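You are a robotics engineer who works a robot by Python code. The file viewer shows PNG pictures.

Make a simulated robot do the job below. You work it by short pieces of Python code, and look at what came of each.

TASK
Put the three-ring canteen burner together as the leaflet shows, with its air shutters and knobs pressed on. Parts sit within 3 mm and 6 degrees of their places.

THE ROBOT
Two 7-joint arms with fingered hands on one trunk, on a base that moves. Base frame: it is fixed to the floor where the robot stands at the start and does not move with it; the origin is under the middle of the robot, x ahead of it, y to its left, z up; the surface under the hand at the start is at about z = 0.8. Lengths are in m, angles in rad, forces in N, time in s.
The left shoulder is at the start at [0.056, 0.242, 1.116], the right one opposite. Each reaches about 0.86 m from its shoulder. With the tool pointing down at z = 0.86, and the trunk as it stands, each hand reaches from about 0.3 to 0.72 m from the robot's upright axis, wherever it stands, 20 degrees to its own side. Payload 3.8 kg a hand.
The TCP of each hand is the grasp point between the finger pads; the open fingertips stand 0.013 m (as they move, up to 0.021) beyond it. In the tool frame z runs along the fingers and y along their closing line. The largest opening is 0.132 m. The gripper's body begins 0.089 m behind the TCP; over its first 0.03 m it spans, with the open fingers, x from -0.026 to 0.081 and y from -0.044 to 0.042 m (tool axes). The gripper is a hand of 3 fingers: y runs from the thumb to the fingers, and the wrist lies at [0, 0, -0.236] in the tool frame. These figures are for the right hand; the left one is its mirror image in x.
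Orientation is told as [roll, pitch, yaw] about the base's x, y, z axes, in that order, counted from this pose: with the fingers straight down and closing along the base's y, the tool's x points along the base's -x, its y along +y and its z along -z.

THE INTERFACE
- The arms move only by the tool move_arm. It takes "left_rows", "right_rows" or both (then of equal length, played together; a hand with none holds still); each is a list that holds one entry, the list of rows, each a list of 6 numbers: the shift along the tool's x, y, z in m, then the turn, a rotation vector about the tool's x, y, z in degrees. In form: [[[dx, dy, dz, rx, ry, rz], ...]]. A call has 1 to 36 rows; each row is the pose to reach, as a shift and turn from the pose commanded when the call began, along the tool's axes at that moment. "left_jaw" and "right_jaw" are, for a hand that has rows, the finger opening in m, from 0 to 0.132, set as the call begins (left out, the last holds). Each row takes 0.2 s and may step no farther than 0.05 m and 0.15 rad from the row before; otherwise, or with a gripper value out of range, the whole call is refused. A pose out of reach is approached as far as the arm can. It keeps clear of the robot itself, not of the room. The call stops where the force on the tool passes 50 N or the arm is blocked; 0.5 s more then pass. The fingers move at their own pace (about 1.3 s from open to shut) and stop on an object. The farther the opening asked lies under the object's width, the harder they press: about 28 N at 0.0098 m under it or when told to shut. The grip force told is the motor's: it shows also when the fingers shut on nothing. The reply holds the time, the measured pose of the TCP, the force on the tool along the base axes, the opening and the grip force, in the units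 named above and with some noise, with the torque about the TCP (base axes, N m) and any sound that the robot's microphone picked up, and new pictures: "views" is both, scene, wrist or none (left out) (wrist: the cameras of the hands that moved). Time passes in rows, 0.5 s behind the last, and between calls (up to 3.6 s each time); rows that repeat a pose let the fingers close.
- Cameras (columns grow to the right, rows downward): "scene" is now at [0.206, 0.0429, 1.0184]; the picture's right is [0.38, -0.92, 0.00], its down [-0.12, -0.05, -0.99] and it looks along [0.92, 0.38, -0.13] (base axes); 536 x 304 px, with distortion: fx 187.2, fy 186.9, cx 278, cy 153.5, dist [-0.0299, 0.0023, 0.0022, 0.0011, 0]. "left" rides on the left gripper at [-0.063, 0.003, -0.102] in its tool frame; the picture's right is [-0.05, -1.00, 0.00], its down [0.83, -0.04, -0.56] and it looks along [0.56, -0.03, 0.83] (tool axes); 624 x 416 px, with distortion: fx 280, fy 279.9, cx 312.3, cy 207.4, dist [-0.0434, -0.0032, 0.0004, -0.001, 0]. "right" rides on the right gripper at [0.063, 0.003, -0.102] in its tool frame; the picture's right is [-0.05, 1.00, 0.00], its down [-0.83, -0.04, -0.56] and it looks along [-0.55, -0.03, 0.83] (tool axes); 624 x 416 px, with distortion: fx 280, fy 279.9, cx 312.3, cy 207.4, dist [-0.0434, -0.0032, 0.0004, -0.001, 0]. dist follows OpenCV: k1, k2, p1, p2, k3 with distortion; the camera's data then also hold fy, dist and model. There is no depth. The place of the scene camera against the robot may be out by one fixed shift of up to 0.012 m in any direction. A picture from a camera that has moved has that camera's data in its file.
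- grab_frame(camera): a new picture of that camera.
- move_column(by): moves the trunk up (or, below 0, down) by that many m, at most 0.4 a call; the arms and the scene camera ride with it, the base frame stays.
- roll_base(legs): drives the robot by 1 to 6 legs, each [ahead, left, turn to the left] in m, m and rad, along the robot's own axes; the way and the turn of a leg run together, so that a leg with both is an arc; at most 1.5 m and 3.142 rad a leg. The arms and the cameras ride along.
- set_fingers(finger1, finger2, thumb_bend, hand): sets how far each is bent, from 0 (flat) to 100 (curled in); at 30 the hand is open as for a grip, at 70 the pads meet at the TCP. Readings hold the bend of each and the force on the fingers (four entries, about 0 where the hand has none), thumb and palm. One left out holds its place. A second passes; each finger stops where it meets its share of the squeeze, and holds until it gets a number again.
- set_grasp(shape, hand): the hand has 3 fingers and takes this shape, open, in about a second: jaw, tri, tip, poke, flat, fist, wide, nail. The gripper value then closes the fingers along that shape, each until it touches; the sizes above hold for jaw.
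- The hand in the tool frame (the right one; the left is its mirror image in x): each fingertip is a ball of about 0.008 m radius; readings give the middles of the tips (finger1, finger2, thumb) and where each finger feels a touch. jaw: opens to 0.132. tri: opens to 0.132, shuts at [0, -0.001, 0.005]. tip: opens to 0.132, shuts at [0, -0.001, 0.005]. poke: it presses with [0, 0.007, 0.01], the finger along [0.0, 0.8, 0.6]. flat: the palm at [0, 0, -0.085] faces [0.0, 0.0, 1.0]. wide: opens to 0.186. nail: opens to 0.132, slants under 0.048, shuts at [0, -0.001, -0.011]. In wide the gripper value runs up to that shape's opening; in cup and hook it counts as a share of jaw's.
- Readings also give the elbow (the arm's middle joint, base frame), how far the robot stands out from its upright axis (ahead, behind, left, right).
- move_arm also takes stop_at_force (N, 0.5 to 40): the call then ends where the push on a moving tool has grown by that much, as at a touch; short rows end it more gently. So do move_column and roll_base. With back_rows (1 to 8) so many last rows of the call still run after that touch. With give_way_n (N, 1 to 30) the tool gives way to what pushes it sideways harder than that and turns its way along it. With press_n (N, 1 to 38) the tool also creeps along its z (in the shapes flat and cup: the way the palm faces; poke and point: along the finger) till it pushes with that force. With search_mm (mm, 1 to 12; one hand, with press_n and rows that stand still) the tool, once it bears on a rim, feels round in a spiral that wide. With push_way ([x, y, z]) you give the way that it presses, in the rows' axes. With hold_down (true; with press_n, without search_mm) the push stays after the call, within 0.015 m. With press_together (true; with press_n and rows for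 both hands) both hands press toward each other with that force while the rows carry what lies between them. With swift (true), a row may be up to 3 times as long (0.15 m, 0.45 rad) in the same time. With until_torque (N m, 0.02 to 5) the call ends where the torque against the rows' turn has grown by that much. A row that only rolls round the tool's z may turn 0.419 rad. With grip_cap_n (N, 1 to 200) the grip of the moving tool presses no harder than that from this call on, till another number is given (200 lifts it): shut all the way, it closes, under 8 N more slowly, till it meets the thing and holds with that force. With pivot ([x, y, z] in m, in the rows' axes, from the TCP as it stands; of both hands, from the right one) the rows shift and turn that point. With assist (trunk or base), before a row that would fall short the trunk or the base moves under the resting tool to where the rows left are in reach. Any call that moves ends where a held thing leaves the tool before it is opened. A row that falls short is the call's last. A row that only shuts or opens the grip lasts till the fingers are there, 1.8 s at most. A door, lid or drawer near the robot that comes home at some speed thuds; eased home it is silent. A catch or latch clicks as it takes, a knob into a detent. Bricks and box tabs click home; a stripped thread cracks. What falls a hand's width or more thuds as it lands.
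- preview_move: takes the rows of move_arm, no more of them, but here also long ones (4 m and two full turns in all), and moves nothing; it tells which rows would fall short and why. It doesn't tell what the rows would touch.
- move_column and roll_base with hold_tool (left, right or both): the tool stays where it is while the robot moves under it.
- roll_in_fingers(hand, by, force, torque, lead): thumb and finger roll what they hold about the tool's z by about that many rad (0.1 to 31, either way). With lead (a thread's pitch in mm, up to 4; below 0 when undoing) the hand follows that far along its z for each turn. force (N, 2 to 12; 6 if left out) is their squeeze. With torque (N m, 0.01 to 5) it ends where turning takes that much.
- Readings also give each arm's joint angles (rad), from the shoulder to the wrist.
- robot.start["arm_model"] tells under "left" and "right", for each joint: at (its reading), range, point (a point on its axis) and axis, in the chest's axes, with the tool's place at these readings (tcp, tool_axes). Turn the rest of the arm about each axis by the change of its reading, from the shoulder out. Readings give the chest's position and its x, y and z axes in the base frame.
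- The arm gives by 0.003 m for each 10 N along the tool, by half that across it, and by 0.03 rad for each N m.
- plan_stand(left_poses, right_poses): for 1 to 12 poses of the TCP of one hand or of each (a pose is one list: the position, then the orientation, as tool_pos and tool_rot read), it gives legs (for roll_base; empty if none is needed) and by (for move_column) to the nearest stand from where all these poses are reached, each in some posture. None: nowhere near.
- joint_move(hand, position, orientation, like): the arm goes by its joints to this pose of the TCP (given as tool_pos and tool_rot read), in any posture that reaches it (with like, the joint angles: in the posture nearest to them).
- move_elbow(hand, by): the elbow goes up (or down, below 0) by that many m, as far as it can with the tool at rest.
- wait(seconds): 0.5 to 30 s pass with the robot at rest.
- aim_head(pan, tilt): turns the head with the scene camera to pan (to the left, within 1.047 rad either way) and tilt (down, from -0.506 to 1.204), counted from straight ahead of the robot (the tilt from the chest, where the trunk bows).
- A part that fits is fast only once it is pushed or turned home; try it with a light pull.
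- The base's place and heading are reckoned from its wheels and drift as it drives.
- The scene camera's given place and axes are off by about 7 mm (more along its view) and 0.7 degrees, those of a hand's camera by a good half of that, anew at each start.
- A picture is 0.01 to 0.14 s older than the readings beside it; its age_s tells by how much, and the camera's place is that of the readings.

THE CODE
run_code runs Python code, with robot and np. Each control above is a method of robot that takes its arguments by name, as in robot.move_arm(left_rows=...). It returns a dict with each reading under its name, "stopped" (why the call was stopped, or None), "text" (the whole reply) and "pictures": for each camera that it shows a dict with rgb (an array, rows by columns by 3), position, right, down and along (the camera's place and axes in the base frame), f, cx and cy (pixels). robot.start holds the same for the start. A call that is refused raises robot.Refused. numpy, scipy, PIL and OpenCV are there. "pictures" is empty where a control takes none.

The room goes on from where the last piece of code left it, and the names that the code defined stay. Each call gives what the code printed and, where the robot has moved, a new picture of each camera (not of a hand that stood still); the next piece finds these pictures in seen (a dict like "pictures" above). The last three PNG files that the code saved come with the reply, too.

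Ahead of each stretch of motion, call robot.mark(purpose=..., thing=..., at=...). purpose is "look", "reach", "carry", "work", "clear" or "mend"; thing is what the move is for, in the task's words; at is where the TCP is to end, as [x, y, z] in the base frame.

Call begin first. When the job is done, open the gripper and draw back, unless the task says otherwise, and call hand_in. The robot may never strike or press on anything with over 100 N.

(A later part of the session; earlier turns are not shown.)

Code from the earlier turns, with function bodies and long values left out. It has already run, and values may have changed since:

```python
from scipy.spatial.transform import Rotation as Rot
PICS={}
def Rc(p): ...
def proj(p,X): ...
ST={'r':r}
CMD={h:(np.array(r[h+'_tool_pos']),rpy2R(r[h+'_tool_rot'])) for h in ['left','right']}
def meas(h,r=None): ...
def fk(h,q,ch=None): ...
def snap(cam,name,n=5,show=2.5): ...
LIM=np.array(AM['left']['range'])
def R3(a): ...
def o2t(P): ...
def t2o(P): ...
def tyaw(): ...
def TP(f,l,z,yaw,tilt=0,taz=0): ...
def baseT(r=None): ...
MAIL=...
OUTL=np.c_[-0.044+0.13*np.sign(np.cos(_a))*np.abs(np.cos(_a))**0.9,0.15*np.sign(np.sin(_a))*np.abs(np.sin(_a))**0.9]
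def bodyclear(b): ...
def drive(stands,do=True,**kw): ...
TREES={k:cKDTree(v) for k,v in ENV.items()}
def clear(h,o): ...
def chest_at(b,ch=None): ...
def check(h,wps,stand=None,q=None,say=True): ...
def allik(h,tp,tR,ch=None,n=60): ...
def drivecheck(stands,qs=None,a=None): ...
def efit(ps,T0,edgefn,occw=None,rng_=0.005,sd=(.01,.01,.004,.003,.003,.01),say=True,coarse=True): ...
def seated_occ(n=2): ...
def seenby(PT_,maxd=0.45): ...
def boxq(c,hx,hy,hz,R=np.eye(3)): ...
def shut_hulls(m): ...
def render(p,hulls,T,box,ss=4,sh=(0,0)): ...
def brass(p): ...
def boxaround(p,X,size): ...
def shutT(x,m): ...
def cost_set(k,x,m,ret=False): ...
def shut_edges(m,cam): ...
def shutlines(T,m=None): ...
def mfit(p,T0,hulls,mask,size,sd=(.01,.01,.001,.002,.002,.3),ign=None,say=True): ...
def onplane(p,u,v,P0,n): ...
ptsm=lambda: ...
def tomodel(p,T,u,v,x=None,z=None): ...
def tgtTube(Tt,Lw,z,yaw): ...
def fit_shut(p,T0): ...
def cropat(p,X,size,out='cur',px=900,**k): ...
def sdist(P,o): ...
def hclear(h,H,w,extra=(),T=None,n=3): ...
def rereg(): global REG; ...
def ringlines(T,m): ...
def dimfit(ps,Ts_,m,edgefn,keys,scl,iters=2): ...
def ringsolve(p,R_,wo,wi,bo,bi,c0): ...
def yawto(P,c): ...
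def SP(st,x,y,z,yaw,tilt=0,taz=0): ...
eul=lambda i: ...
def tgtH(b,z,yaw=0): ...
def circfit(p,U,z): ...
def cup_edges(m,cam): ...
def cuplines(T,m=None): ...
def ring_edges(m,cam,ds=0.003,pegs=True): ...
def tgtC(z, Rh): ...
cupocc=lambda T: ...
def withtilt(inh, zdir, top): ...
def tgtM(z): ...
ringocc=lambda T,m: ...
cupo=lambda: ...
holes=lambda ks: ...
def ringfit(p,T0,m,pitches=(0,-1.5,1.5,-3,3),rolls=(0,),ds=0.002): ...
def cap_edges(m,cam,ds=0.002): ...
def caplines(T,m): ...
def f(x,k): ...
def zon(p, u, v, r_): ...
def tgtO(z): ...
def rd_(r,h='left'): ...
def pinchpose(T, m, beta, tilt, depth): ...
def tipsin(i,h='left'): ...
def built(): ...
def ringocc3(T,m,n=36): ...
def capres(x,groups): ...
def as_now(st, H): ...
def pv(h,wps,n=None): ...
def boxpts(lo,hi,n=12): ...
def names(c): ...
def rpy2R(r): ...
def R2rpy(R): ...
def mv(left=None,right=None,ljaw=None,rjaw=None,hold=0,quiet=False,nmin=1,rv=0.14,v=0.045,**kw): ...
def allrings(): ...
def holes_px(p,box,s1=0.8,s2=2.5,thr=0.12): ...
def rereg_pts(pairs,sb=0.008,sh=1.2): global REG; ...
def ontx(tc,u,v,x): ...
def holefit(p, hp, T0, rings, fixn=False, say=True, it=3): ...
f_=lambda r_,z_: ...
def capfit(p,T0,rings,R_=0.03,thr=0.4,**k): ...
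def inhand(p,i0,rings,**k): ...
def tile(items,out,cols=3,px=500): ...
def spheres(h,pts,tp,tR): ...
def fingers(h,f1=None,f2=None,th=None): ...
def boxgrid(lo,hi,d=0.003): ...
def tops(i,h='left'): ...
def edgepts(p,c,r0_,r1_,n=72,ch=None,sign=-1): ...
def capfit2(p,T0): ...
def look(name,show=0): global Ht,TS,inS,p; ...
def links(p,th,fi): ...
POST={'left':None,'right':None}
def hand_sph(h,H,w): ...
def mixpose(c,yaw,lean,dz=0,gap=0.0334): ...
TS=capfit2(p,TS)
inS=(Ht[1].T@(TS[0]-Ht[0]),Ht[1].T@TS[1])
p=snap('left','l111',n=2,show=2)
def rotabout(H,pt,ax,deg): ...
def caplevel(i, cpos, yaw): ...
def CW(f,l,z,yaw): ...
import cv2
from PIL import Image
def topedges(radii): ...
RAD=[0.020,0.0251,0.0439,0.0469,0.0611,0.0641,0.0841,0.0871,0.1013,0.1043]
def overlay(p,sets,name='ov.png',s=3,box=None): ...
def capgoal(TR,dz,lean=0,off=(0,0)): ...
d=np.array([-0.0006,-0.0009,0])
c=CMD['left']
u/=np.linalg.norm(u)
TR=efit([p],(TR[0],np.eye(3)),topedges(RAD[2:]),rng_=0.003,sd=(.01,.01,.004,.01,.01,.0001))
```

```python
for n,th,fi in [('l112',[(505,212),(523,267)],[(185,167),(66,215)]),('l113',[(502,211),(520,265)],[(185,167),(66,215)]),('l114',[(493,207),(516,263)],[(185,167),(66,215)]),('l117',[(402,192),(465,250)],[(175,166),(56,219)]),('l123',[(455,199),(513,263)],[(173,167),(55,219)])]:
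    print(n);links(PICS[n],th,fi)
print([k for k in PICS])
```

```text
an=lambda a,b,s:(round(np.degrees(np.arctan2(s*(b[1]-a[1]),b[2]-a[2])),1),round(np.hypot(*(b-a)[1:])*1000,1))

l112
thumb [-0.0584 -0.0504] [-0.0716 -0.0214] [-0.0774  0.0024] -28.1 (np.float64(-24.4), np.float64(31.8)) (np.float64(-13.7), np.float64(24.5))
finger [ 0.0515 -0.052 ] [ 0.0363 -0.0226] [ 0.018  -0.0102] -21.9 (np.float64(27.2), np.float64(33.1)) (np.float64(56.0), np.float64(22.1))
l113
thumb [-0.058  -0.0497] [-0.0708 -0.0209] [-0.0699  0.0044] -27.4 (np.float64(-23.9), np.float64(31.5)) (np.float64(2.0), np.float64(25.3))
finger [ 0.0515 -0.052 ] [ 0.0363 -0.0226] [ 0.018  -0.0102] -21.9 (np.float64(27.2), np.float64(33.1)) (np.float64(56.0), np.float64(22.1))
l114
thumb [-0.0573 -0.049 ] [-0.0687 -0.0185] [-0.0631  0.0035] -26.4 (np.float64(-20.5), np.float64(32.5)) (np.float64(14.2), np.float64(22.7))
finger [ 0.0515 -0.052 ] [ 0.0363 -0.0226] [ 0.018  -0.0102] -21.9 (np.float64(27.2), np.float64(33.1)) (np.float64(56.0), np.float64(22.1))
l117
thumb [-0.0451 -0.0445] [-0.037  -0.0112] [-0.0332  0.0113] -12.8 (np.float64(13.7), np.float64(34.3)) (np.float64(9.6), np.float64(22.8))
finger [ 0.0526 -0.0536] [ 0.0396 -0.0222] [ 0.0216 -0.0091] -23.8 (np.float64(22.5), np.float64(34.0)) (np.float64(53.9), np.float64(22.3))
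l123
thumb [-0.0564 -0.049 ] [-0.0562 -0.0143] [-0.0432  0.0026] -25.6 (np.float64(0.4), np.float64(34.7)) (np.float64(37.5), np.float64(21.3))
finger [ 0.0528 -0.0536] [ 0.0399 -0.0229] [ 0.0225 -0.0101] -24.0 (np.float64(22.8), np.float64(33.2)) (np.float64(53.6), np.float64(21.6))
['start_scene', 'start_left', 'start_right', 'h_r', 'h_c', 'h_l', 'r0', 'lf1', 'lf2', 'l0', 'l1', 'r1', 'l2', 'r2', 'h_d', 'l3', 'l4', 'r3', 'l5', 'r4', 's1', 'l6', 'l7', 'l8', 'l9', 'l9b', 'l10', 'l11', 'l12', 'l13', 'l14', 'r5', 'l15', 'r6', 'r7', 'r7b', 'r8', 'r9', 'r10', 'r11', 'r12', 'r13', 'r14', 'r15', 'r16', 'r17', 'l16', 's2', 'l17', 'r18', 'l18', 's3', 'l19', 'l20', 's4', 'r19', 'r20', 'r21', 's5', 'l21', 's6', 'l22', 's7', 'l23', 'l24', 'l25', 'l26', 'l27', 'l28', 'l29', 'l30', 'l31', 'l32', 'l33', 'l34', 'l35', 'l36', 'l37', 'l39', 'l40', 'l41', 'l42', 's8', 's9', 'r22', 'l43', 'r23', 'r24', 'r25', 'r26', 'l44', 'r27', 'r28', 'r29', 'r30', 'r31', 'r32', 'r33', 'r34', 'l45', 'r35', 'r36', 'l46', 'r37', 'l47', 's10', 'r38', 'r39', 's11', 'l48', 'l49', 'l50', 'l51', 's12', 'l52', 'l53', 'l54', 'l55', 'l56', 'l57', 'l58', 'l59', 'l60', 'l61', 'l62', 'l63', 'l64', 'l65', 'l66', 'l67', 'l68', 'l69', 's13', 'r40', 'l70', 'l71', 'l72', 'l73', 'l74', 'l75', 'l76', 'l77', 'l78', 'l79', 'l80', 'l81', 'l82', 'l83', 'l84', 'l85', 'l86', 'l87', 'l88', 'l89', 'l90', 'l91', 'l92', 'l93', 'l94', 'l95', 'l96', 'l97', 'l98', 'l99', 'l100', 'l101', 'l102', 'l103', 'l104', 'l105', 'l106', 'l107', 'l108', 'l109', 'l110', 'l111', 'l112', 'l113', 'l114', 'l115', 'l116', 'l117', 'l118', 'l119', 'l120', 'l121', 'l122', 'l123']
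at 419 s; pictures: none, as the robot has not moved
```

```python
for k,p_ in PICS.items():
    if k[0] in 'lr' and 'read' in p_:
        h=p_['cam'];rd=p_['read']
        if h in ('left','right') and (rd[h+'_shape']!='jaw' or rd[h+'_width']>0.1):
            t=np.array(rd[h+'_fingertips']);print(k,rd['time_s'],rd[h+'_shape'],rd[h+'_width'],rd[h+'_grip_force'],t[0,1:],t[1,1:],t[2,1:])
```

```text
075   0.0047]
r5 51.1 jaw 0.1317 0.0 [0.0739 0.0047] [0.0741 0.005 ] [-0.0746  0.0045]
l21 107.2 tip 0.1321 0.2 [0.0728 0.0055] [0.072  0.0059] [-0.0725  0.0057]
l22 115.7 tip 0.0422 0.0 [0.0297 0.0047] [0.0293 0.0052] [-0.0299  0.0039]
l23 117.3 tip 0.0353 0.0 [0.0263 0.0051] [0.0264 0.0057] [-0.0264  0.0043]
l24 120.3 tip 0.014 5.9 [0.0146 0.0053] [0.014 0.005] [-0.015   0.0038]
l25 121.4 tip 0.0133 11.7 [0.0146 0.0053] [0.0138 0.0055] [-0.015   0.0038]
l26 128.1 tip 0.0134 12.4 [0.0144 0.0059] [0.0128 0.0037] [-0.015   0.0038]
l27 129.6 tip 0.0134 12.4 [0.0144 0.0059] [0.0128 0.0037] [-0.015   0.0038]
l28 131.8 tip 0.0136 12.0 [0.0144 0.0059] [0.0128 0.0037] [-0.0143  0.0035]
l29 137.1 tip 0.0264 0.2 [0.0217 0.0055] [0.0222 0.0065] [-0.0232  0.0048]
l30 138.5 tip 0.0145 0.0 [0.0158 0.0053] [0.0159 0.0051] [-0.017   0.0036]
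l31 140.7 tip 0.0002 14.0 [0.0068 0.0061] [0.0068 0.0065] [-0.0074  0.0048]
l32 144.3 tip 0.0002 14.1 [0.0068 0.0061] [0.0068 0.0065] [-0.0074  0.0048]
l33 145.6 tip 0.0002 13.7 [0.0068 0.0061] [0.0068 0.0065] [-0.0074  0.0048]
l34 148.3 tip 0.0002 13.8 [0.0072 0.0051] [0.0068 0.0065] [-0.0074  0.0048]
l35 154.6 tip 0.0176 0.1 [0.0153 0.0058] [0.016  0.0051] [-0.0186  0.0036]
l36 156.5 tip 0.0176 0.0 [0.0153 0.0058] [0.016  0.0051] [-0.0186  0.0036]
l37 158.6 tip 0.0 13.9 [0.0071 0.0056] [0.0073 0.0047] [-0.0082  0.0042]
l39 169.6 tip 0.0 13.9 [0.0071 0.0056] [0.0058 0.0044] [-0.0074  0.0037]
l40 171.9 tip 0.0 13.9 [0.0071 0.0056] [0.0058 0.0044] [-0.0074  0.0037]
l41 174.2 tip 0.0 14.1 [0.0071 0.0056] [0.0058 0.0044] [-0.0081  0.0034]
l42 178.0 tip 0.017 0.2 [0.0162 0.0051] [0.015  0.0055] [-0.0186  0.0042]
l43 185.3 tip 0.017 0.0 [0.0162 0.0051] [0.015  0.0055] [-0.0186  0.0042]
l44 202.0 tip 0.017 0.1 [0.0162 0.0051] [0.015  0.0055] [-0.0186  0.0042]
l45 226.5 wide 0.1497 0.1 [ 0.0839 -0.001 ] [ 0.0841 -0.0001] [-0.0852 -0.0022]
l46 228.4 wide 0.1388 0.0 [0.0787 0.0014] [0.0789 0.0027] [-0.0797  0.0006]
l47 232.9 wide 0.1254 9.3 [0.0674 0.0044] [0.0676 0.0045] [-0.0732  0.005 ]
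l48 240.8 wide 0.124 8.9 [0.066  0.0064] [0.0665 0.0063] [-0.0732  0.005 ]
l49 244.7 wide 0.125 9.2 [0.066  0.0064] [0.0664 0.006 ] [-0.0747  0.0049]
l50 245.6 wide 0.125 8.7 [0.066  0.0064] [0.0664 0.006 ] [-0.0747  0.0049]
l51 247.6 wide 0.1246 9.8 [0.066  0.0064] [0.0664 0.006 ] [-0.0747  0.0049]
l52 250.1 wide 0.1385 0.1 [0.0778 0.0036] [0.0786 0.0032] [-0.0803  0.0008]
l53 258.3 wide 0.1385 0.0 [0.0778 0.0036] [0.0786 0.0032] [-0.0803  0.0008]
l54 261.1 wide 0.1156 0.2 [0.0658 0.0049] [0.0661 0.0044] [-0.0672  0.0041]
l55 262.4 wide 0.1275 0.0 [0.0756 0.0043] [0.0748 0.0047] [-0.0752  0.0021]
l56 267.4 wide 0.1387 0.0 [0.0812 0.0004] [0.0819 0.0006] [-0.0693  0.0039]
l57 277.8 wide 0.1324 0.0 [0.0786 0.0019] [0.078  0.0041] [-0.0732  0.0034]
l58 281.0 wide 0.1199 2.1 [0.0642 0.0057] [0.065 0.007] [-0.0664  0.0062]
l59 286.2 wide 0.1346 0.1 [0.0797 0.0025] [0.0788 0.0021] [-0.0714  0.0041]
l60 289.7 wide 0.0369 0.0 [0.0255 0.0049] [0.0248 0.0048] [-0.0277  0.004 ]
l61 291.4 wide 0.0366 0.1 [0.026  0.0053] [0.0256 0.0047] [-0.0277  0.004 ]
l62 294.5 wide 0.0182 23.0 [0.0139 0.005 ] [0.0149 0.0047] [-0.0185  0.0035]
l63 295.9 wide 0.0182 23.4 [0.0138 0.004 ] [0.0138 0.004 ] [-0.0185  0.0035]
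l64 299.1 wide 0.0185 26.4 [0.0134 0.0046] [0.0138 0.004 ] [-0.0185  0.0035]
l65 303.2 wide 0.0184 26.3 [0.0134 0.0046] [0.0135 0.0054] [-0.0185  0.0035]
l66 304.3 wide 0.0184 25.8 [0.0134 0.0046] [0.0135 0.0054] [-0.0185  0.0035]
l67 306.3 wide 0.0184 25.8 [0.0144 0.0036] [0.0148 0.0046] [-0.0168  0.0031]
l68 308.7 wide 0.0271 0.2 [0.0183 0.0042] [0.0189 0.0049] [-0.0234  0.0024]
l69 313.1 wide 0.0841 0.0 [0.0511 0.0057] [0.0515 0.0045] [-0.0521  0.0057]
l70 317.1 wide 0.0841 0.0 [0.0511 0.0057] [0.0515 0.0045] [-0.0521  0.0057]
l71 319.6 wide 0.0841 0.1 [0.0511 0.0057] [0.0515 0.0045] [-0.0521  0.0057]
l72 321.0 wide 0.0841 0.0 [0.0511 0.0057] [0.0515 0.0045] [-0.0521  0.0057]
l73 325.7 wide 0.0391 3.7 [0.0394 0.0055] [0.035  0.0048] [-0.0201  0.0046]
l74 327.5 wide 0.0377 3.2 [0.0391 0.0055] [0.033  0.0049] [-0.0168  0.0038]
l75 329.3 wide 0.0613 0.1 [0.0382 0.006 ] [0.0386 0.0055] [-0.0393  0.0038]
l76 331.6 wide 0.0432 6.0 [0.0301 0.0058] [0.0292 0.0043] [-0.0307  0.0034]
l77 332.6 wide 0.0426 6.1 [0.0284 0.0047] [0.0285 0.0056] [-0.0307  0.0034]
l78 333.6 wide 0.0248 0.0 [0.0205 0.0052] [0.0193 0.0049] [-0.0212  0.0039]
l79 333.6 wide 0.0248 0.0 [0.0205 0.0052] [0.0193 0.0049] [-0.0212  0.0039]
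l80 336.3 wide 0.0543 0.0 [0.036  0.0054] [0.0346 0.0058] [-0.0375  0.0049]
l81 337.8 wide 0.0549 0.0 [0.036  0.0054] [0.0361 0.0049] [-0.0364  0.0029]
l82 339.0 wide 0.056 0.0 [0.036  0.0054] [0.0369 0.0054] [-0.0364  0.0029]
l83 339.7 wide 0.0445 0.1 [0.0296 0.0048] [0.0313 0.0054] [-0.0321  0.0053]
l84 340.4 wide 0.0432 14.4 [0.0287 0.0048] [0.0283 0.0048] [-0.0305  0.0045]
l85 341.5 wide 0.043 14.0 [0.0287 0.0048] [0.0283 0.0048] [-0.0305  0.0045]
l86 343.1 wide 0.043 13.9 [0.0287 0.0048] [0.0283 0.0048] [-0.0305  0.0045]
l87 344.8 wide 0.016 0.1 [0.0159 0.0045] [0.0169 0.0043] [-0.016   0.0042]
l88 346.5 fingers 0.0414 0.1 [0.0043 0.0029] [0.0033 0.0027] [-0.0509  0.0069]
l89 350.6 fingers 0.0681 0.0 [0.0201 0.005 ] [0.0198 0.0053] [-0.0633  0.0052]
l90 352.8 fingers 0.0679 0.6 [0.0193 0.0051] [0.0192 0.0051] [-0.0633  0.0052]
l91 354.0 fingers 0.0448 11.3 [0.017  0.0057] [0.0168 0.006 ] [-0.0423  0.0054]
l92 354.9 fingers 0.0457 8.7 [0.0167 0.0048] [0.0169 0.0042] [-0.0425  0.0053]
l93 355.9 fingers 0.0464 10.3 [0.0167 0.0048] [0.0161 0.0045] [-0.0443  0.0053]
l94 357.3 fingers 0.0451 17.8 [0.0189 0.0052] [0.0181 0.0045] [-0.04    0.0052]
l95 358.0 fingers 0.0447 18.9 [0.0191 0.0057] [0.0181 0.0045] [-0.04    0.0052]
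l96 359.5 fingers 0.033 3.3 [0.0148 0.0048] [0.0167 0.0058] [-0.0306  0.0044]
l97 362.0 nail 0.1314 0.1 [0.0734 0.0064] [0.0728 0.0059] [-0.0744  0.0051]
l98 363.7 nail 0.0544 2.6 [ 0.0336 -0.009 ] [ 0.0334 -0.0087] [-0.036  -0.0071]
l99 370.2 wide 0.0543 0.0 [0.0354 0.0052] [0.0358 0.0051] [-0.036   0.0036]
l100 372.9 wide 0.0459 14.0 [0.0304 0.0049] [0.0312 0.0044] [-0.0314  0.0041]
l101 373.9 wide 0.0438 14.6 [0.0291 0.0053] [0.029  0.0041] [-0.0298  0.0031]
l102 376.8 wide 0.0332 13.8 [0.0246 0.0043] [0.0252 0.0052] [-0.0239  0.0032]
l103 382.9 fingers 0.0432 0.0 [ 0.0207 -0.0104] [ 0.0211 -0.0102] [-0.0354 -0.0024]
l104 384.2 fingers 0.0346 0.0 [ 0.0326 -0.0027] [ 0.0322 -0.0039] [-0.0159 -0.0067]
l105 385.5 fingers 0.0553 0.0 [0.0448 0.0029] [0.044  0.0038] [-0.0251  0.001 ]
l106 388.6 fingers 0.0421 0.0 [ 0.018  -0.0102] [ 0.018 -0.011] [-0.0363 -0.0015]
l107 391.6 fingers 0.0406 0.7 [ 0.018  -0.0102] [ 0.018 -0.011] [-0.0365 -0.0034]
l108 395.0 fingers 0.0442 0.1 [ 0.018  -0.0102] [ 0.018 -0.011] [-0.0391 -0.0007]
l109 396.3 fingers 0.0702 0.2 [ 0.018  -0.0102] [ 0.018 -0.011] [-0.0651  0.0054]
l110 397.2 fingers 0.0845 0.0 [ 0.018  -0.0102] [ 0.018 -0.011] [-0.0799  0.002 ]
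l111 398.2 fingers 0.0813 0.1 [ 0.018  -0.0102] [ 0.018 -0.011] [-0.0774  0.0024]
l112 398.2 fingers 0.0813 0.1 [ 0.018  -0.0102] [ 0.018 -0.011] [-0.0774  0.0024]
l113 399.9 fingers 0.0744 0.0 [ 0.018  -0.0102] [ 0.018 -0.011] [-0.0699  0.0044]
l114 401.0 fingers 0.0689 0.1 [ 0.018  -0.0102] [ 0.018 -0.011] [-0.0631  0.0035]
l115 402.3 fingers 0.0488 8.0 [ 0.0208 -0.01  ] [ 0.0194 -0.0099] [-0.0398  0.0099]
l116 403.8 fingers 0.047 14.3 [ 0.0186 -0.0111] [ 0.0196 -0.0106] [-0.0382  0.0105]
l117 406.1 fingers 0.0465 8.8 [ 0.0216 -0.0091] [ 0.0226 -0.0097] [-0.0332  0.0113]
l118 407.6 fingers 0.0465 8.6 [ 0.0216 -0.0091] [ 0.0226 -0.0097] [-0.0332  0.0113]
l119 413.1 fingers 0.0458 8.1 [ 0.0216 -0.0091] [ 0.0226 -0.0097] [-0.0332  0.0113]
l120 414.6 fingers 0.0458 9.5 [ 0.0216 -0.0091] [ 0.0226 -0.0097] [-0.0332  0.0113]
l121 416.3 fingers 0.0458 9.0 [ 0.0231 -0.0101] [ 0.0238 -0.0088] [-0.0327  0.0107]
l122 417.6 fingers 0.0638 0.4 [ 0.0231 -0.0101] [ 0.0238 -0.0088] [-0.053   0.0059]
l123 419.1 fingers 0.0519 0.1 [ 0.0225 -0.0101] [ 0.0238 -0.0088] [-0.0432  0.0026]
at 419 s; pictures: none, as the robot has not moved
```

```python
tile([(k,(0,60,624,416)) for k in ('l46','l48','l98','l62')],'post',cols=2,px=800)
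```

```text
at 419 s; pictures: post.png
```

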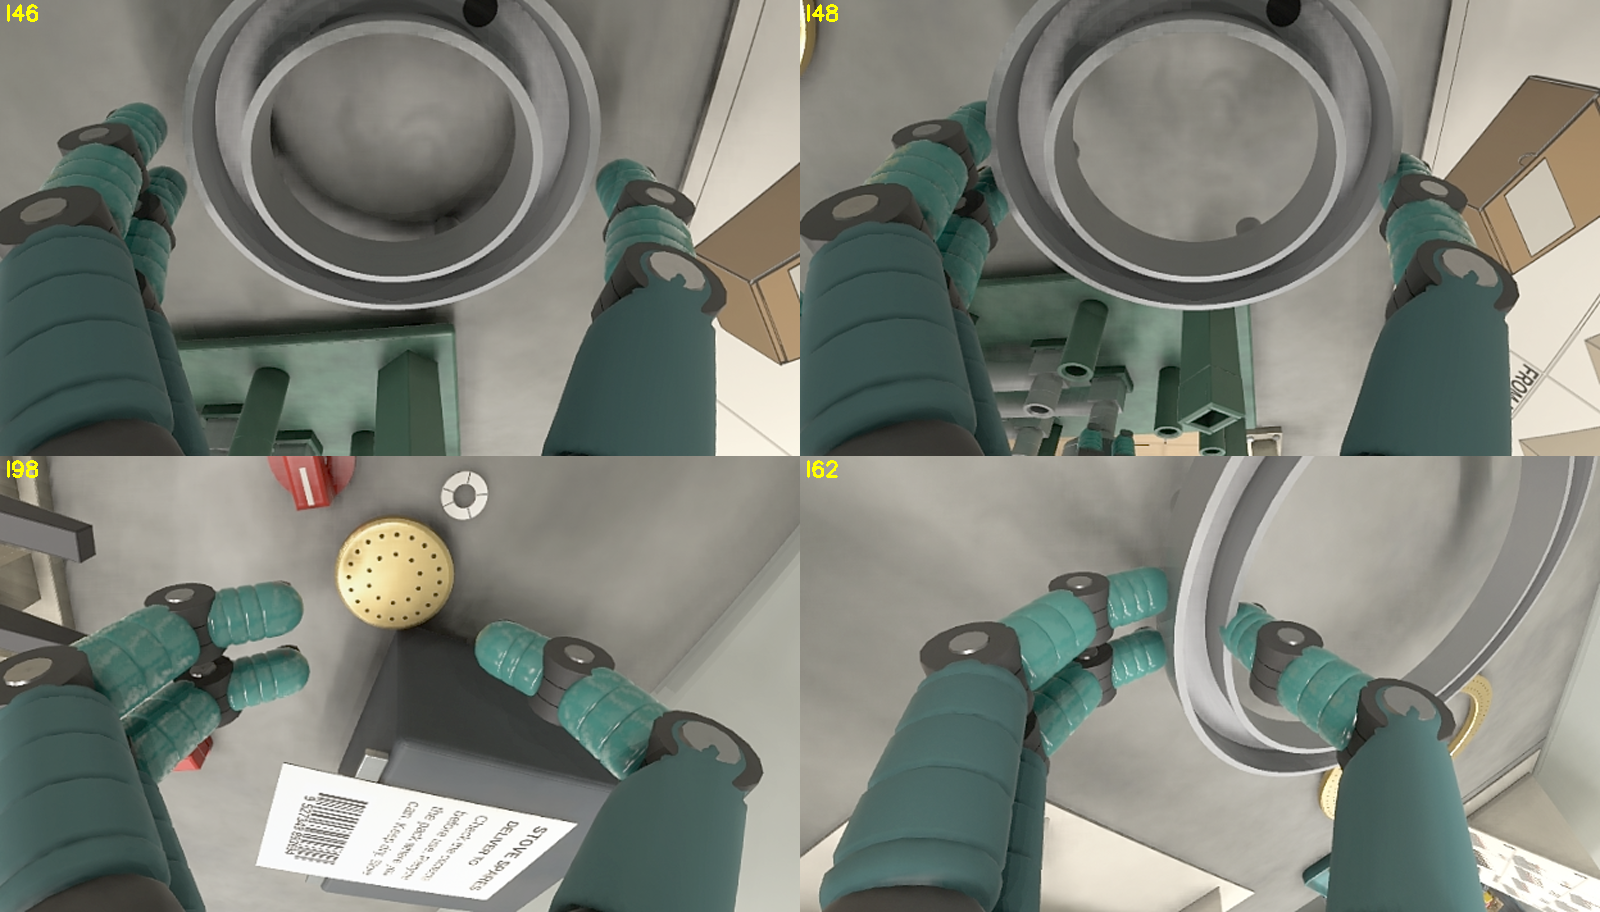

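```python
cv=lambda u,v:(u*0.78,v*0.78+60)
for n,th,fi in [('l46',[cv(660,193),cv(668,267)],[cv(93,133),cv(43,208)]),('l48',[cv(633,188),cv(661,266)],[cv(125,130),cv(48,208)]),('l98',[cv(580,652-456),cv(712,742-456)],[cv(180,593-456),cv(27,670-456)]),('l62',[cv(490,635-456),cv(607,708-456)],[cv(276,580-456),cv(168,641-456)])]:
    print(n);links(PICS[n],th,fi)
```

```text
l46
thumb [-0.0576 -0.0509] [-0.0761 -0.0202] [-0.0797  0.0006] -27.5 (np.float64(-31.2), np.float64(35.9)) (np.float64(-9.7), np.float64(21.1))
finger [ 0.0566 -0.0551] [ 0.0712 -0.0235] [0.0787 0.0014] -28.8 (np.float64(-24.9), np.float64(34.7)) (np.float64(-16.8), np.float64(26.1))
l48
thumb [-0.0562 -0.0507] [-0.0691 -0.0183] [-0.0732  0.005 ] -26.1 (np.float64(-21.8), np.float64(34.9)) (np.float64(-9.9), np.float64(23.6))
finger [ 0.0557 -0.055 ] [ 0.0646 -0.0213] [0.066  0.0064] -27.9 (np.float64(-14.8), np.float64(34.9)) (np.float64(-2.9), np.float64(27.7))
l98
thumb [-0.0638 -0.0558] [-0.0512 -0.0236] [-0.036  -0.0071] -36.1 (np.float64(21.5), np.float64(34.6)) (np.float64(42.6), np.float64(22.4))
finger [ 0.058  -0.0568] [ 0.0496 -0.0238] [ 0.0336 -0.009 ] -31.2 (np.float64(14.3), np.float64(34.1)) (np.float64(47.2), np.float64(21.8))
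l62
thumb [-0.0463 -0.047 ] [-0.0282 -0.0173] [-0.0185  0.0035] -14.6 (np.float64(31.3), np.float64(34.9)) (np.float64(25.0), np.float64(22.9))
finger [ 0.0396 -0.0467] [ 0.0295 -0.0141] [0.0139 0.005 ] -7.3 (np.float64(17.2), np.float64(34.2)) (np.float64(39.2), np.float64(24.6))
at 419 s; pictures: none, as the robot has not moved
```

```python
print({k:(T_.data.min(0).round(3),T_.data.max(0).round(3)) for k,T_ in TREES.items()})
print(LIM)
```

```text
{'leaflet': (array([ 0.362, -0.665,  0.81 ]), array([ 0.515, -0.236,  1.07 ])), 'mleaf': (array([0.8  , 0.224, 0.801]), array([0.96 , 0.66 , 1.075])), 'labelbox': (array([ 0.85 , -0.034,  0.801]), array([0.994, 0.089, 0.882])), 'leaf3': (array([ 0.8 , -1.3 ,  0.81]), array([ 0.96 , -0.88 ,  1.075])), 'knobA': (array([0.816, 0.132, 0.801]), array([0.848, 0.166, 0.822])), 'rack': (array([0.68 , 0.02 , 0.801]), array([0.795, 0.205, 0.85 ])), 'washer': (array([0.889, 0.174, 0.801]), array([0.907, 0.192, 0.803]))}
[[-1.15192  2.96706]
 [-0.40143  2.56563]
 [-2.56563  2.56563]
 [ 0.03491  2.51327]
 [-2.86234  2.86234]
 [-2.00713  2.00713]
 [-3.00197  3.00197]]
at 419 s; pictures: none, as the robot has not moved
```

```python
tile([(k,(0,0,PICS[k]['rgb'].shape[1],PICS[k]['rgb'].shape[0])) for k in ('r40','s13','r0','h_r','start_right','r1')],'post',cols=2,px=800)
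```

```text
at 419 s; pictures: post.png
```

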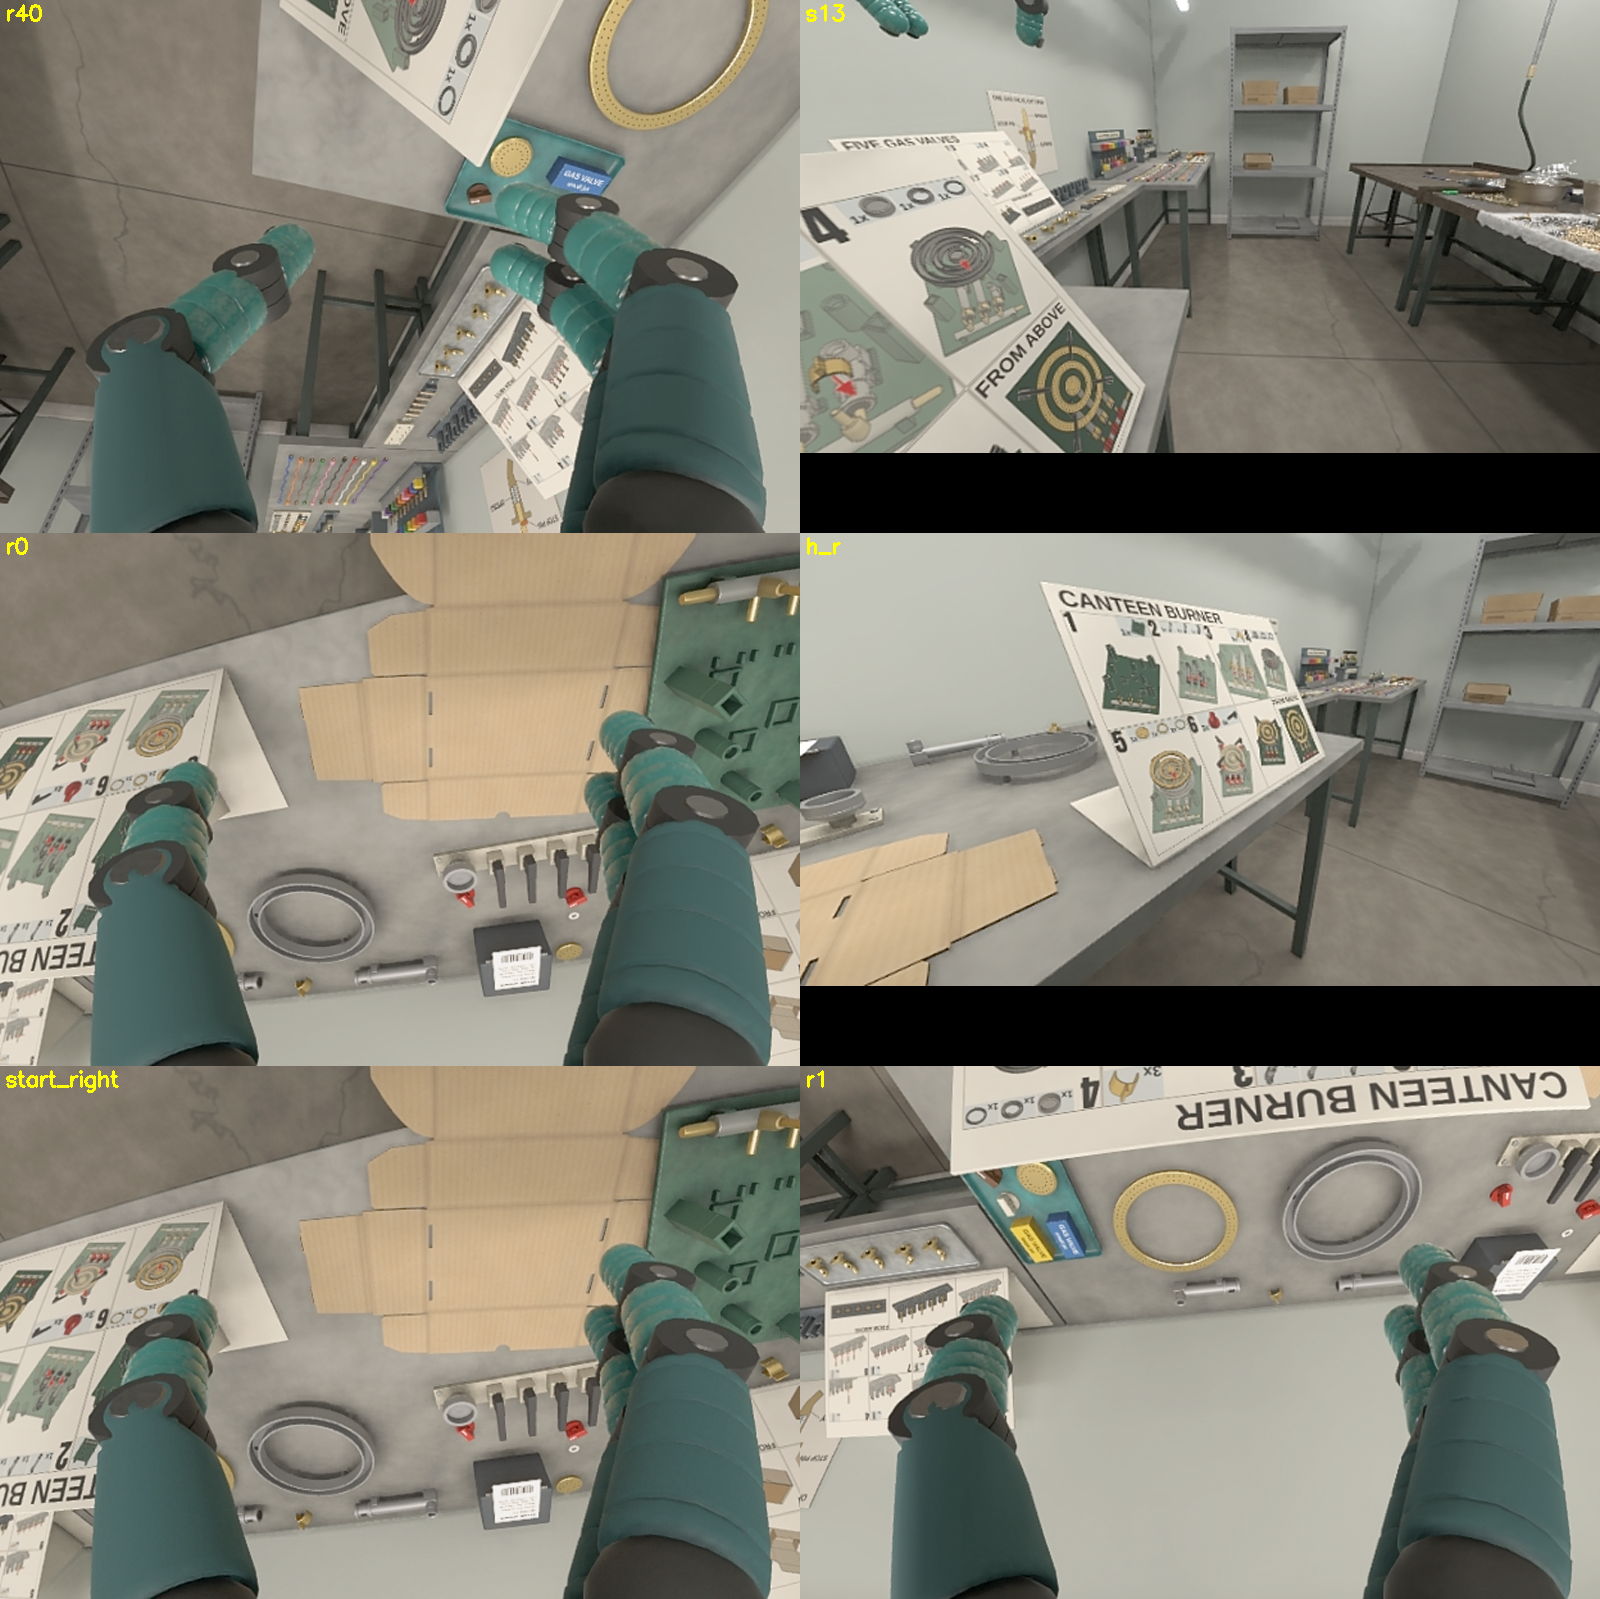

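```python
def ortho(p,f0,f1,l0,l1,z=0.801,res=0.0005,name='ortho.png',grid=0.05,gamma=0.8):
    F,L=np.meshgrid(np.arange(f1,f0,-res),np.arange(l1,l0,-res),indexing='ij')
    P_=t2o(np.c_[F.ravel(),L.ravel(),np.full(F.size,z)]);uv=proj(p,P_).astype(np.float32)
    c=(P_-p['position'])@Rc(p);uv[(c[:,2]<0.01)|(np.hypot(c[:,0],c[:,1])>1.7*c[:,2])]=-10
    im=cv2.remap((255*(p['rgb']/255.)**gamma).astype(np.uint8),uv[:,0].reshape(F.shape),uv[:,1].reshape(F.shape),cv2.INTER_CUBIC)
    for f in np.arange(np.ceil(f0/grid)*grid,f1,grid):
        y=int((f1-f)/res);cv2.line(im,(0,y),(im.shape[1],y),(255,255,0),1);cv2.putText(im,'%.2f'%f,(2,y-2),0,0.45,(255,255,0),1)
    for l in np.arange(np.ceil(l0/grid)*grid,l1,grid):
        x=int((l1-l)/res);cv2.line(im,(x,0),(x,im.shape[0]),(255,255,0),1);cv2.putText(im,'%.2f'%l,(x+2,12),0,0.45,(255,255,0),1)
    if name: Image.fromarray(im).save(name)
    return im
pr=snap('right','r41',n=3,show=0)
ortho(pr,0.55,1.0,-0.90,-0.40,z=0.81);
```

```text
at 419 s; pictures: ortho.png
```

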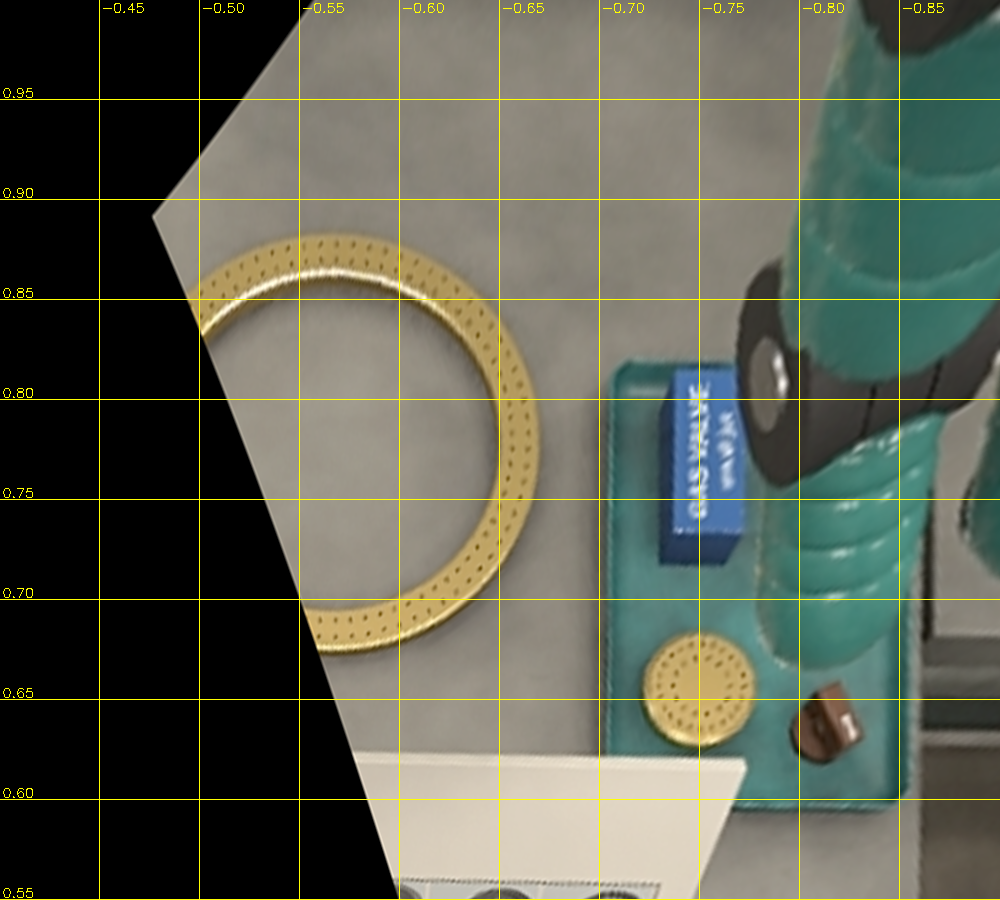

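```python
from scipy.spatial import cKDTree
def boxpts(f0,f1,l0,l1,z0,z1,d=0.004):
    g=lambda a,b:np.linspace(a,b,max(2,int((b-a)/d)+1))
    return np.array(np.meshgrid(g(f0,f1),g(l0,l1),g(z0,z1))).reshape(3,-1).T
TREES['tray']=cKDTree(np.vstack([boxpts(0.595,0.82,-0.855,-0.704,0.801,0.814),boxpts(0.715,0.80,-0.83,-0.728,0.801,0.835)]))
NP_=([(0.023,-0.0102),(0.0405,-0.0232),(0.0535,-0.0535)],[(-0.024,-0.0095),(-0.041,-0.0235),(-0.057,-0.053)])
POST['left']=POST['right']=NP_
def scoop(c,al,lean=15,g=0.1118,dz=0,tip=(0.023,-0.0102)):
    # c: cap top centre (odom); al: table azimuth of the fingers
    Rv=TP(0,0,0,al-90)[1];Rl=Rv@Rot.from_euler('x',lean,degrees=True).as_matrix()
    F=np.r_[c[:2],c[2]-0.0023+dz]+Rv[:,1]*g
    return (F-Rl@[0,tip[0],tip[1]],Rl)
cO=t2o([0.777,-0.566,0.8113])
print(OUTL.min(0),OUTL.max(0),MAIL)
for st in ([0.22,-0.42,-28],[0.22,-0.46,-22],[0.225,-0.44,-25]):
    print(st,bodyclear(np.array(st,float)));ch=chest_at(st)
    for h,al in (('left',50),('right',230)):
        H=scoop(cO,al,g=0.116);S=allik(h,H[0],H[1],ch,n=30)
        print(' ',h,len(S))
        for q,pts in S[:2]: print('    ',q.round(2),'elb',o2t(pts[3]).round(3),clear(h,[(q,0,0,pts,H[0],H[1])]))
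```

```text
[-0.17388548 -0.14996696] [0.086      0.14996696] [[ 0.337  -0.04  ]
 [ 0.287  -0.047 ]
 [ 0.2435 -0.044 ]
 [ 0.23    0.02  ]
 [ 0.175   0.035 ]
 [ 0.186   0.12  ]
 [ 0.197   0.21  ]
 [ 0.25    0.215 ]
 [ 0.297   0.265 ]
 [ 0.337   0.25  ]]
[0.22, -0.42, -28] (np.float64(0.017), np.float64(0.211))
  left 14
     [ 1.29  0.68 -1.25  0.77 -1.39  1.29 -1.51] elb [ 0.659 -0.258  1.111] {'leaflet': (0.023, 'upper'), 'backwall': (0.101, 'cam')}
     [ 1.5   0.68 -1.87  0.77 -0.82  1.08 -1.62] elb [ 0.665 -0.278  1.16 ] {'leaflet': (0.049, 'upper'), 'backwall': (0.101, 'cam')}
  right 11
     [ 1.48  0.32 -1.51  0.95 -1.46  1.02 -0.49] elb [ 0.411 -0.776  1.127] {'leaflet': (0.02, 'fore'), 'tray': (0.013, 'f+1')}
     [ 1.42  0.31 -1.38  0.95 -1.59  1.09 -0.48] elb [ 0.406 -0.777  1.109] {'leaflet': (0.018, 'fore'), 'tray': (0.013, 'f+1')}
[0.22, -0.46, -22] (np.float64(0.022), np.float64(0.254))
  left 18
     [ 1.43  0.6  -1.62  0.66 -1.05  1.21 -1.67] elb [ 0.642 -0.292  1.135] {'leaflet': (0.034, 'upper'), 'backwall': (0.101, 'cam')}
     [ 1.43  0.6  -1.62  0.66 -1.05  1.21 -1.67] elb [ 0.642 -0.292  1.135] {'leaflet': (0.034, 'upper'), 'backwall': (0.101, 'cam')}
  right 6
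     [ 1.53  0.42 -1.64  1.13 -1.44  0.92 -0.28] elb [ 0.44  -0.821  1.148] {'leaflet': (0.048, 'fore'), 'tray': (0.013, 'f+1')}
     [ 1.14  0.29 -0.87  1.13 -2.11  1.38 -0.38] elb [ 0.406 -0.804  1.035] {'leaflet': (0.037, 'fore'), 'tray': (0.013, 'f+1')}
[0.225, -0.44, -25] (np.float64(0.014), np.float64(0.232))
  left 13
     [ 1.45  0.67 -1.7   0.77 -0.99  1.14 -1.6 ] elb [ 0.66  -0.275  1.147] {'leaflet': (0.043, 'upper'), 'backwall': (0.101, 'cam')}
     [ 1.34  0.67 -1.39  0.77 -1.28  1.25 -1.55] elb [ 0.657 -0.265  1.122] {'leaflet': (0.03, 'upper'), 'backwall': (0.101, 'cam')}
  right 13
     [ 1.53  0.39 -1.62  1.09 -1.42  0.94 -0.36] elb [ 0.429 -0.804  1.144] {'leaflet': (0.038, 'fore'), 'tray': (0.013, 'f+1')}
     [ 1.57  0.39 -1.71  1.09 -1.33  0.88 -0.38] elb [ 0.433 -0.8    1.156] {'leaflet': (0.038, 'fore'), 'tray': (0.013, 'f+1')}
at 419 s; pictures: none, as the robot has not moved
```

```python
SO=[0.225,-0.44,-25]
c=CMD['left']
UP=(c[0]+[0,0,0.04],c[1]);UP2=TP(0.56,0.27,1.0,110)
ql=check('left',[UP,UP2])
drivecheck([SO],qs={'left':ql,'right':ST['r']['right_joint angles']});drive([SO],do=False)
for h,q in (('left',ql),('right',ST['r']['right_joint angles'])):
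    p_,R_,pts,_=fk(h,q,chest_at(SO));print(h,o2t(p_).round(3),np.degrees(np.arctan2(R_[1,1],R_[0,1]))-90-tyaw(),o2t(pts[3]).round(3))
```

```text
left err max 0.0000/0.000 end 0.0000 q [-0.36  2.44 -1.96  2.   -2.24 -0.93  1.65] elbowT [0.604 0.023 1.4  ] {}
arms on the drive: {('right', 'leaflet'): (0.081, 'f+0')}
leg [ 0.151 -0.153  0.451] min clearance table, mailer [0.014 0.017]
left [0.332 0.165 1.   ] -224.16063603273938 [ 0.479 -0.037  1.4  ]
right [ 0.641 -0.722  1.15 ] -44.7241685187256 [ 0.371 -0.872  1.298]
at 419 s; pictures: none, as the robot has not moved
```

```python
UP2=TP(0.57,0.22,1.0,75)
ql=check('left',[UP,UP2])
drivecheck([SO],qs={'left':ql,'right':ST['r']['right_joint angles']})
p_,R_,pts,_=fk('left',ql,chest_at(SO));print(o2t(p_).round(3))
HL=[TP(0.62,-0.05,1.02,50),TP(0.78,-0.36,0.96,-15,8,230),scoop(cO,50,g=0.118,dz=0.04)]
HR=[TP(0.68,-0.70,1.10,-110),TP(0.70,-0.68,0.98,-180,8,50),scoop(cO,230,g=0.118,dz=0.04)]
q1=check('left',HL,SO,ql);q2=check('right',HR,SO)
q1=check('left',[scoop(cO,50,g=0.116)],SO,q1);q2=check('right',[scoop(cO,230,g=0.116)],SO,q2)
```

```text
left err max 0.0000/0.000 end 0.0000 q [-0.46  2.57 -1.81  2.15 -2.21 -0.88  1.07] elbowT [ 0.604 -0.019  1.413] {}
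arms on the drive: {('right', 'leaflet'): (0.081, 'f+0')}
[0.363 0.125 1.   ]
left err max 0.1307/0.507 end 0.1307 q [-1.15  2.57  0.59  1.73 -2.86 -0.29  0.57] elbowT [ 0.599 -0.123  1.303] {'backwall': (0.1, 'cam')}
right err max 0.0000/0.000 end 0.0000 q [ 1.45  0.44 -1.35  1.17  1.51 -1.14  2.83] elbowT [ 0.418 -0.821  1.13 ] {'leaflet': (0.047, 'fore'), 'tray': (0.04, 'f+1')}
left err max 0.1528/0.485 end 0.1528 q [-1.15  2.57  0.57  1.77 -2.86 -0.24  0.55] elbowT [ 0.599 -0.123  1.302] {'backwall': (0.101, 'cam')}
right err max 0.0000/0.000 end 0.0000 q [ 1.39  0.38 -1.37  1.08  1.49 -1.09  2.79] elbowT [ 0.418 -0.808  1.108] {'leaflet': (0.035, 'fore'), 'tray': (0.013, 'f+1')}
at 419 s; pictures: none, as the robot has not moved
```

```python
def tobody(H,st,st0=None):
    # pose H planned with the base at st -> same body-frame pose with the base where it is now (or st0)
    st0=baseT() if st0 is None else st0
    Rz=R3(np.radians(st0[2]-st[2]));return (Rz@(H[0]-t2o([st[0],st[1],0]))+t2o([st0[0],st0[1],0]),Rz@H[1])+tuple(H[2:])
Wl=[UP,UP2]+[tobody(H,SO) for H in HL+[scoop(cO,50,g=0.116)]]
print(pv('left',Wl,36)['text'])
Wr=[tobody(H,SO) for H in HR+[scoop(cO,230,g=0.116)]]
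print(pv('right',Wr,30)['text'])
```

```text
left hand would fall short: row 12, 13, 14, 15, 16, 17, 18, 19, 20, 21, 22, 23, 24, 25, 26, 27, 28, 29, 30, 31, 32, 33, 34, 35, 36 (row 12: joint 2 at its end (1 is at the shoulder); short by 0.02 m and 0.07 rad; another posture of the arm reaches the last pose; with assist the robot looks for a place from which the rows are in reach)
left fingertips at the last pose, as now bent (base frame): [[0.836, -0.38, 0.806], [0.823, -0.359, 0.804], [0.776, -0.408, 0.811]]
every row is in reach
right fingertips at the last pose, as now bent (base frame): [[0.639, -0.521, 0.79], [0.625, -0.501, 0.79], [0.694, -0.467, 0.811]]
at 419 s; pictures: scene
```

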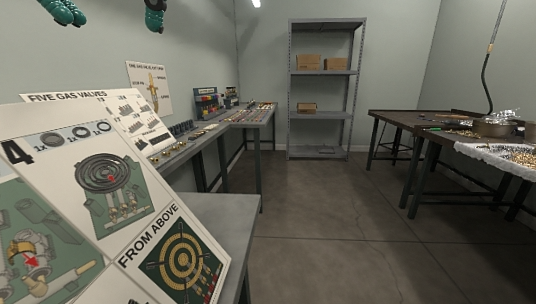

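```python
def jline(h,q0,q1,ch,n=25,say=True):
    o=[]
    for t in np.linspace(0,1,n):
        q=np.array(q0)*(1-t)+np.array(q1)*t;p_,R_,pts,_=fk(h,q,ch);o.append((q,0,0,pts,p_,R_))
    P_=o2t([a[4] for a in o]);d=P_[-1]-P_[0];d/=np.linalg.norm(d);dev=np.linalg.norm((P_-P_[0])-np.outer((P_-P_[0])@d,d),axis=1).max()
    if say: print('dev %.3f zmin %.3f zmax %.3f fmax %.3f maxtilt %.0f'%(dev,P_[:,2].min(),P_[:,2].max(),P_[:,0].max(),max(np.degrees(np.arccos(-a[5][2,2])) for a in o)),clear(h,o))
    return o
ch=chest_at(SO)
UP2=TP(0.56,0.30,1.0,137,10,47)
ql=check('left',[UP,UP2]);print(o2t(fk('left',ql,ch)[0]).round(3))
for H in (TP(0.76,-0.33,1.0,-15,8,230),TP(0.66,-0.10,1.0,40),TP(0.6,0.05,1.0,70)):
    S=allik('left',H[0],H[1],ch,n=40);S=[s for s in S if s[0][1]<1.5 and s[1][3][2]>1.15];print(o2t(H[0]),len(S))
    for q,pts in S[:6]:
        print('  ',q.round(2),o2t(pts[3]).round(2),end=' ');jline('left',ql,q,ch)
```

```text
left err max 0.0000/0.000 end 0.0000 q [-0.33  2.42 -2.05  2.05 -2.   -0.85  1.88] elbowT [0.601 0.031 1.399] {}
[0.319 0.192 1.   ]
[ 0.76 -0.33  1.  ] 24
   [ 1.69  1.45 -1.59  1.74  1.95 -1.34  2.32] [ 0.61 -0.07  1.28] dev 0.334 zmin 0.862 zmax 1.000 fmax 0.801 maxtilt 68 {'rack': (-0.009, 'th1'), 'mleaf': (0.099, 'f-0'), 'knobA': (0.078, 'f-0'), 'labelbox': (0.032, 'f-0')}
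   [ 1.67  1.45 -1.56  1.74 -1.2   1.35 -0.82] [ 0.61 -0.07  1.28] dev 0.275 zmin 0.752 zmax 1.000 fmax 0.765 maxtilt 10 {'rack': (-0.002, 'cam'), 'labelbox': (0.078, 'cam')}
   [ 1.93  1.43 -1.91  1.74  2.05 -1.23  2.26] [ 0.6  -0.08  1.31] dev 0.328 zmin 0.842 zmax 1.000 fmax 0.791 maxtilt 63 {'rack': (-0.009, 'th1'), 'mleaf': (0.101, 'f-0'), 'knobA': (0.074, 'f-0'), 'labelbox': (0.037, 'f-1')}
   [ 1.52  1.45 -1.36  1.74 -1.25  1.42 -0.79] [ 0.61 -0.06  1.26] dev 0.275 zmin 0.753 zmax 1.000 fmax 0.766 maxtilt 10 {'rack': (-0.002, 'cam'), 'labelbox': (0.076, 'cam')}
   [ 1.49  1.44 -1.31  1.74 -1.27  1.44 -0.79] [ 0.61 -0.06  1.25] dev 0.275 zmin 0.753 zmax 1.000 fmax 0.766 maxtilt 10 {'rack': (-0.003, 'cam'), 'labelbox': (0.076, 'cam')}
   [ 1.35  1.42 -1.12  1.74  1.82 -1.51  2.37] [ 0.61 -0.06  1.23] dev 0.341 zmin 0.882 zmax 1.000 fmax 0.814 maxtilt 74 {'rack': (0.008, 'th2'), 'mleaf': (0.1, 'f-0'), 'knobA': (0.077, 'th0'), 'labelbox': (0.025, 'f-0'), 'leaflet': (0.114, 'upper')}
[ 0.66 -0.1   1.  ] 6
   [ 2.24  0.39  2.15  2.14 -1.93 -1.06  0.85] [ 0.59 -0.36  1.37] code293:6: RuntimeWarning: invalid value encountered in arccos
  if say: print('dev %.3f zmin %.3f zmax %.3f fmax %.3f maxtilt %.0f'%(dev,P_[:,2].min(),P_[:,2].max(),P_[:,0].max(),max(np.degrees(np.arccos(-a[5][2,2])) for a in o)),clear(h,o))
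dev 0.647 zmin 0.874 zmax 1.607 fmax 0.748 maxtilt 145 {'rack': (0.083, 'th1'), 'leaflet': (0.093, 'upper')}
   [ 1.74  0.18  1.76  2.15  1.5   1.66 -2.42] [ 0.62 -0.4   1.21] dev 0.606 zmin 0.790 zmax 1.538 fmax 0.772 maxtilt 126 {'rack': (0.023, 'th2'), 'leaflet': (0.037, 'upper')}
   [ 2.37  0.49  2.24  2.14 -2.06 -0.9   0.94] [ 0.58 -0.33  1.41] dev 0.668 zmin 0.877 zmax 1.616 fmax 0.749 maxtilt 138 {'rack': (0.078, 'th1'), 'leaflet': (0.108, 'upper')}
   [ 2.58  0.69  2.37  2.13 -2.39 -0.65  1.21] [ 0.55 -0.26  1.46] dev 0.695 zmin 0.884 zmax 1.615 fmax 0.750 maxtilt 127 {'rack': (0.074, 'th1')}
   [-0.33  1.43  0.68  2.08 -1.54  1.84 -0.08] [0.44 0.08 1.16] dev 0.245 zmin 0.755 zmax 1.000 fmax 0.669 maxtilt 10 {'rack': (0.054, 'cam')}
   [ 2.93  1.06  2.51  2.11  2.85 -0.52  2.15] [ 0.49 -0.13  1.48] dev 0.795 zmin 0.912 zmax 1.763 fmax 0.911 maxtilt 163 {'rack': (0.068, 'f-0'), 'labelbox': (0.107, 'th0'), 'backwall': (0.118, 'th0')}
[0.6  0.05 1.  ] 11
   [ 2.43  0.94  2.02  1.98  0.9   0.83 -1.92] [ 0.58 -0.18  1.42] dev 0.802 zmin 0.873 zmax 1.706 fmax 0.882 maxtilt 137 {'rack': (0.028, 'f-0'), 'labelbox': (0.089, 'th0')}
   [ 2.33  0.89  2.    1.98  1.01  0.92 -2.  ] [ 0.59 -0.2   1.4 ] dev 0.789 zmin 0.868 zmax 1.694 fmax 0.880 maxtilt 135 {'rack': (0.024, 'f-0'), 'labelbox': (0.085, 'th0')}
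   [ 2.07  0.79  1.94  1.99  1.23  1.17 -2.14] [ 0.63 -0.23  1.34] dev 0.754 zmin 0.853 zmax 1.655 fmax 0.866 maxtilt 128 {'rack': (0.012, 'th0'), 'labelbox': (0.093, 'th1'), 'leaflet': (0.115, 'upper')}
   [ 2.68  1.04  2.03  1.97  0.57  0.66 -1.65] [ 0.53 -0.14  1.46] dev 0.820 zmin 0.883 zmax 1.733 fmax 0.878 maxtilt 141 {'rack': (0.05, 'f-0'), 'labelbox': (0.111, 'th0')}
   [ 1.52  0.64  1.74  2.   -1.59 -1.75  0.89] [ 0.67 -0.24  1.18] dev 0.594 zmin 0.883 zmax 1.561 fmax 0.761 maxtilt 161 {'rack': (0.07, 'th1'), 'leaflet': (0.056, 'upper')}
   [ 1.44  0.63  1.71  2.    1.6   1.83 -2.25] [ 0.66 -0.23  1.16] dev 0.640 zmin 0.802 zmax 1.540 fmax 0.788 maxtilt 120 {'rack': (0.01, 'th1'), 'labelbox': (0.115, 'th2'), 'leaflet': (0.046, 'upper')}
at 419 s; pictures: none, as the robot has not moved
```

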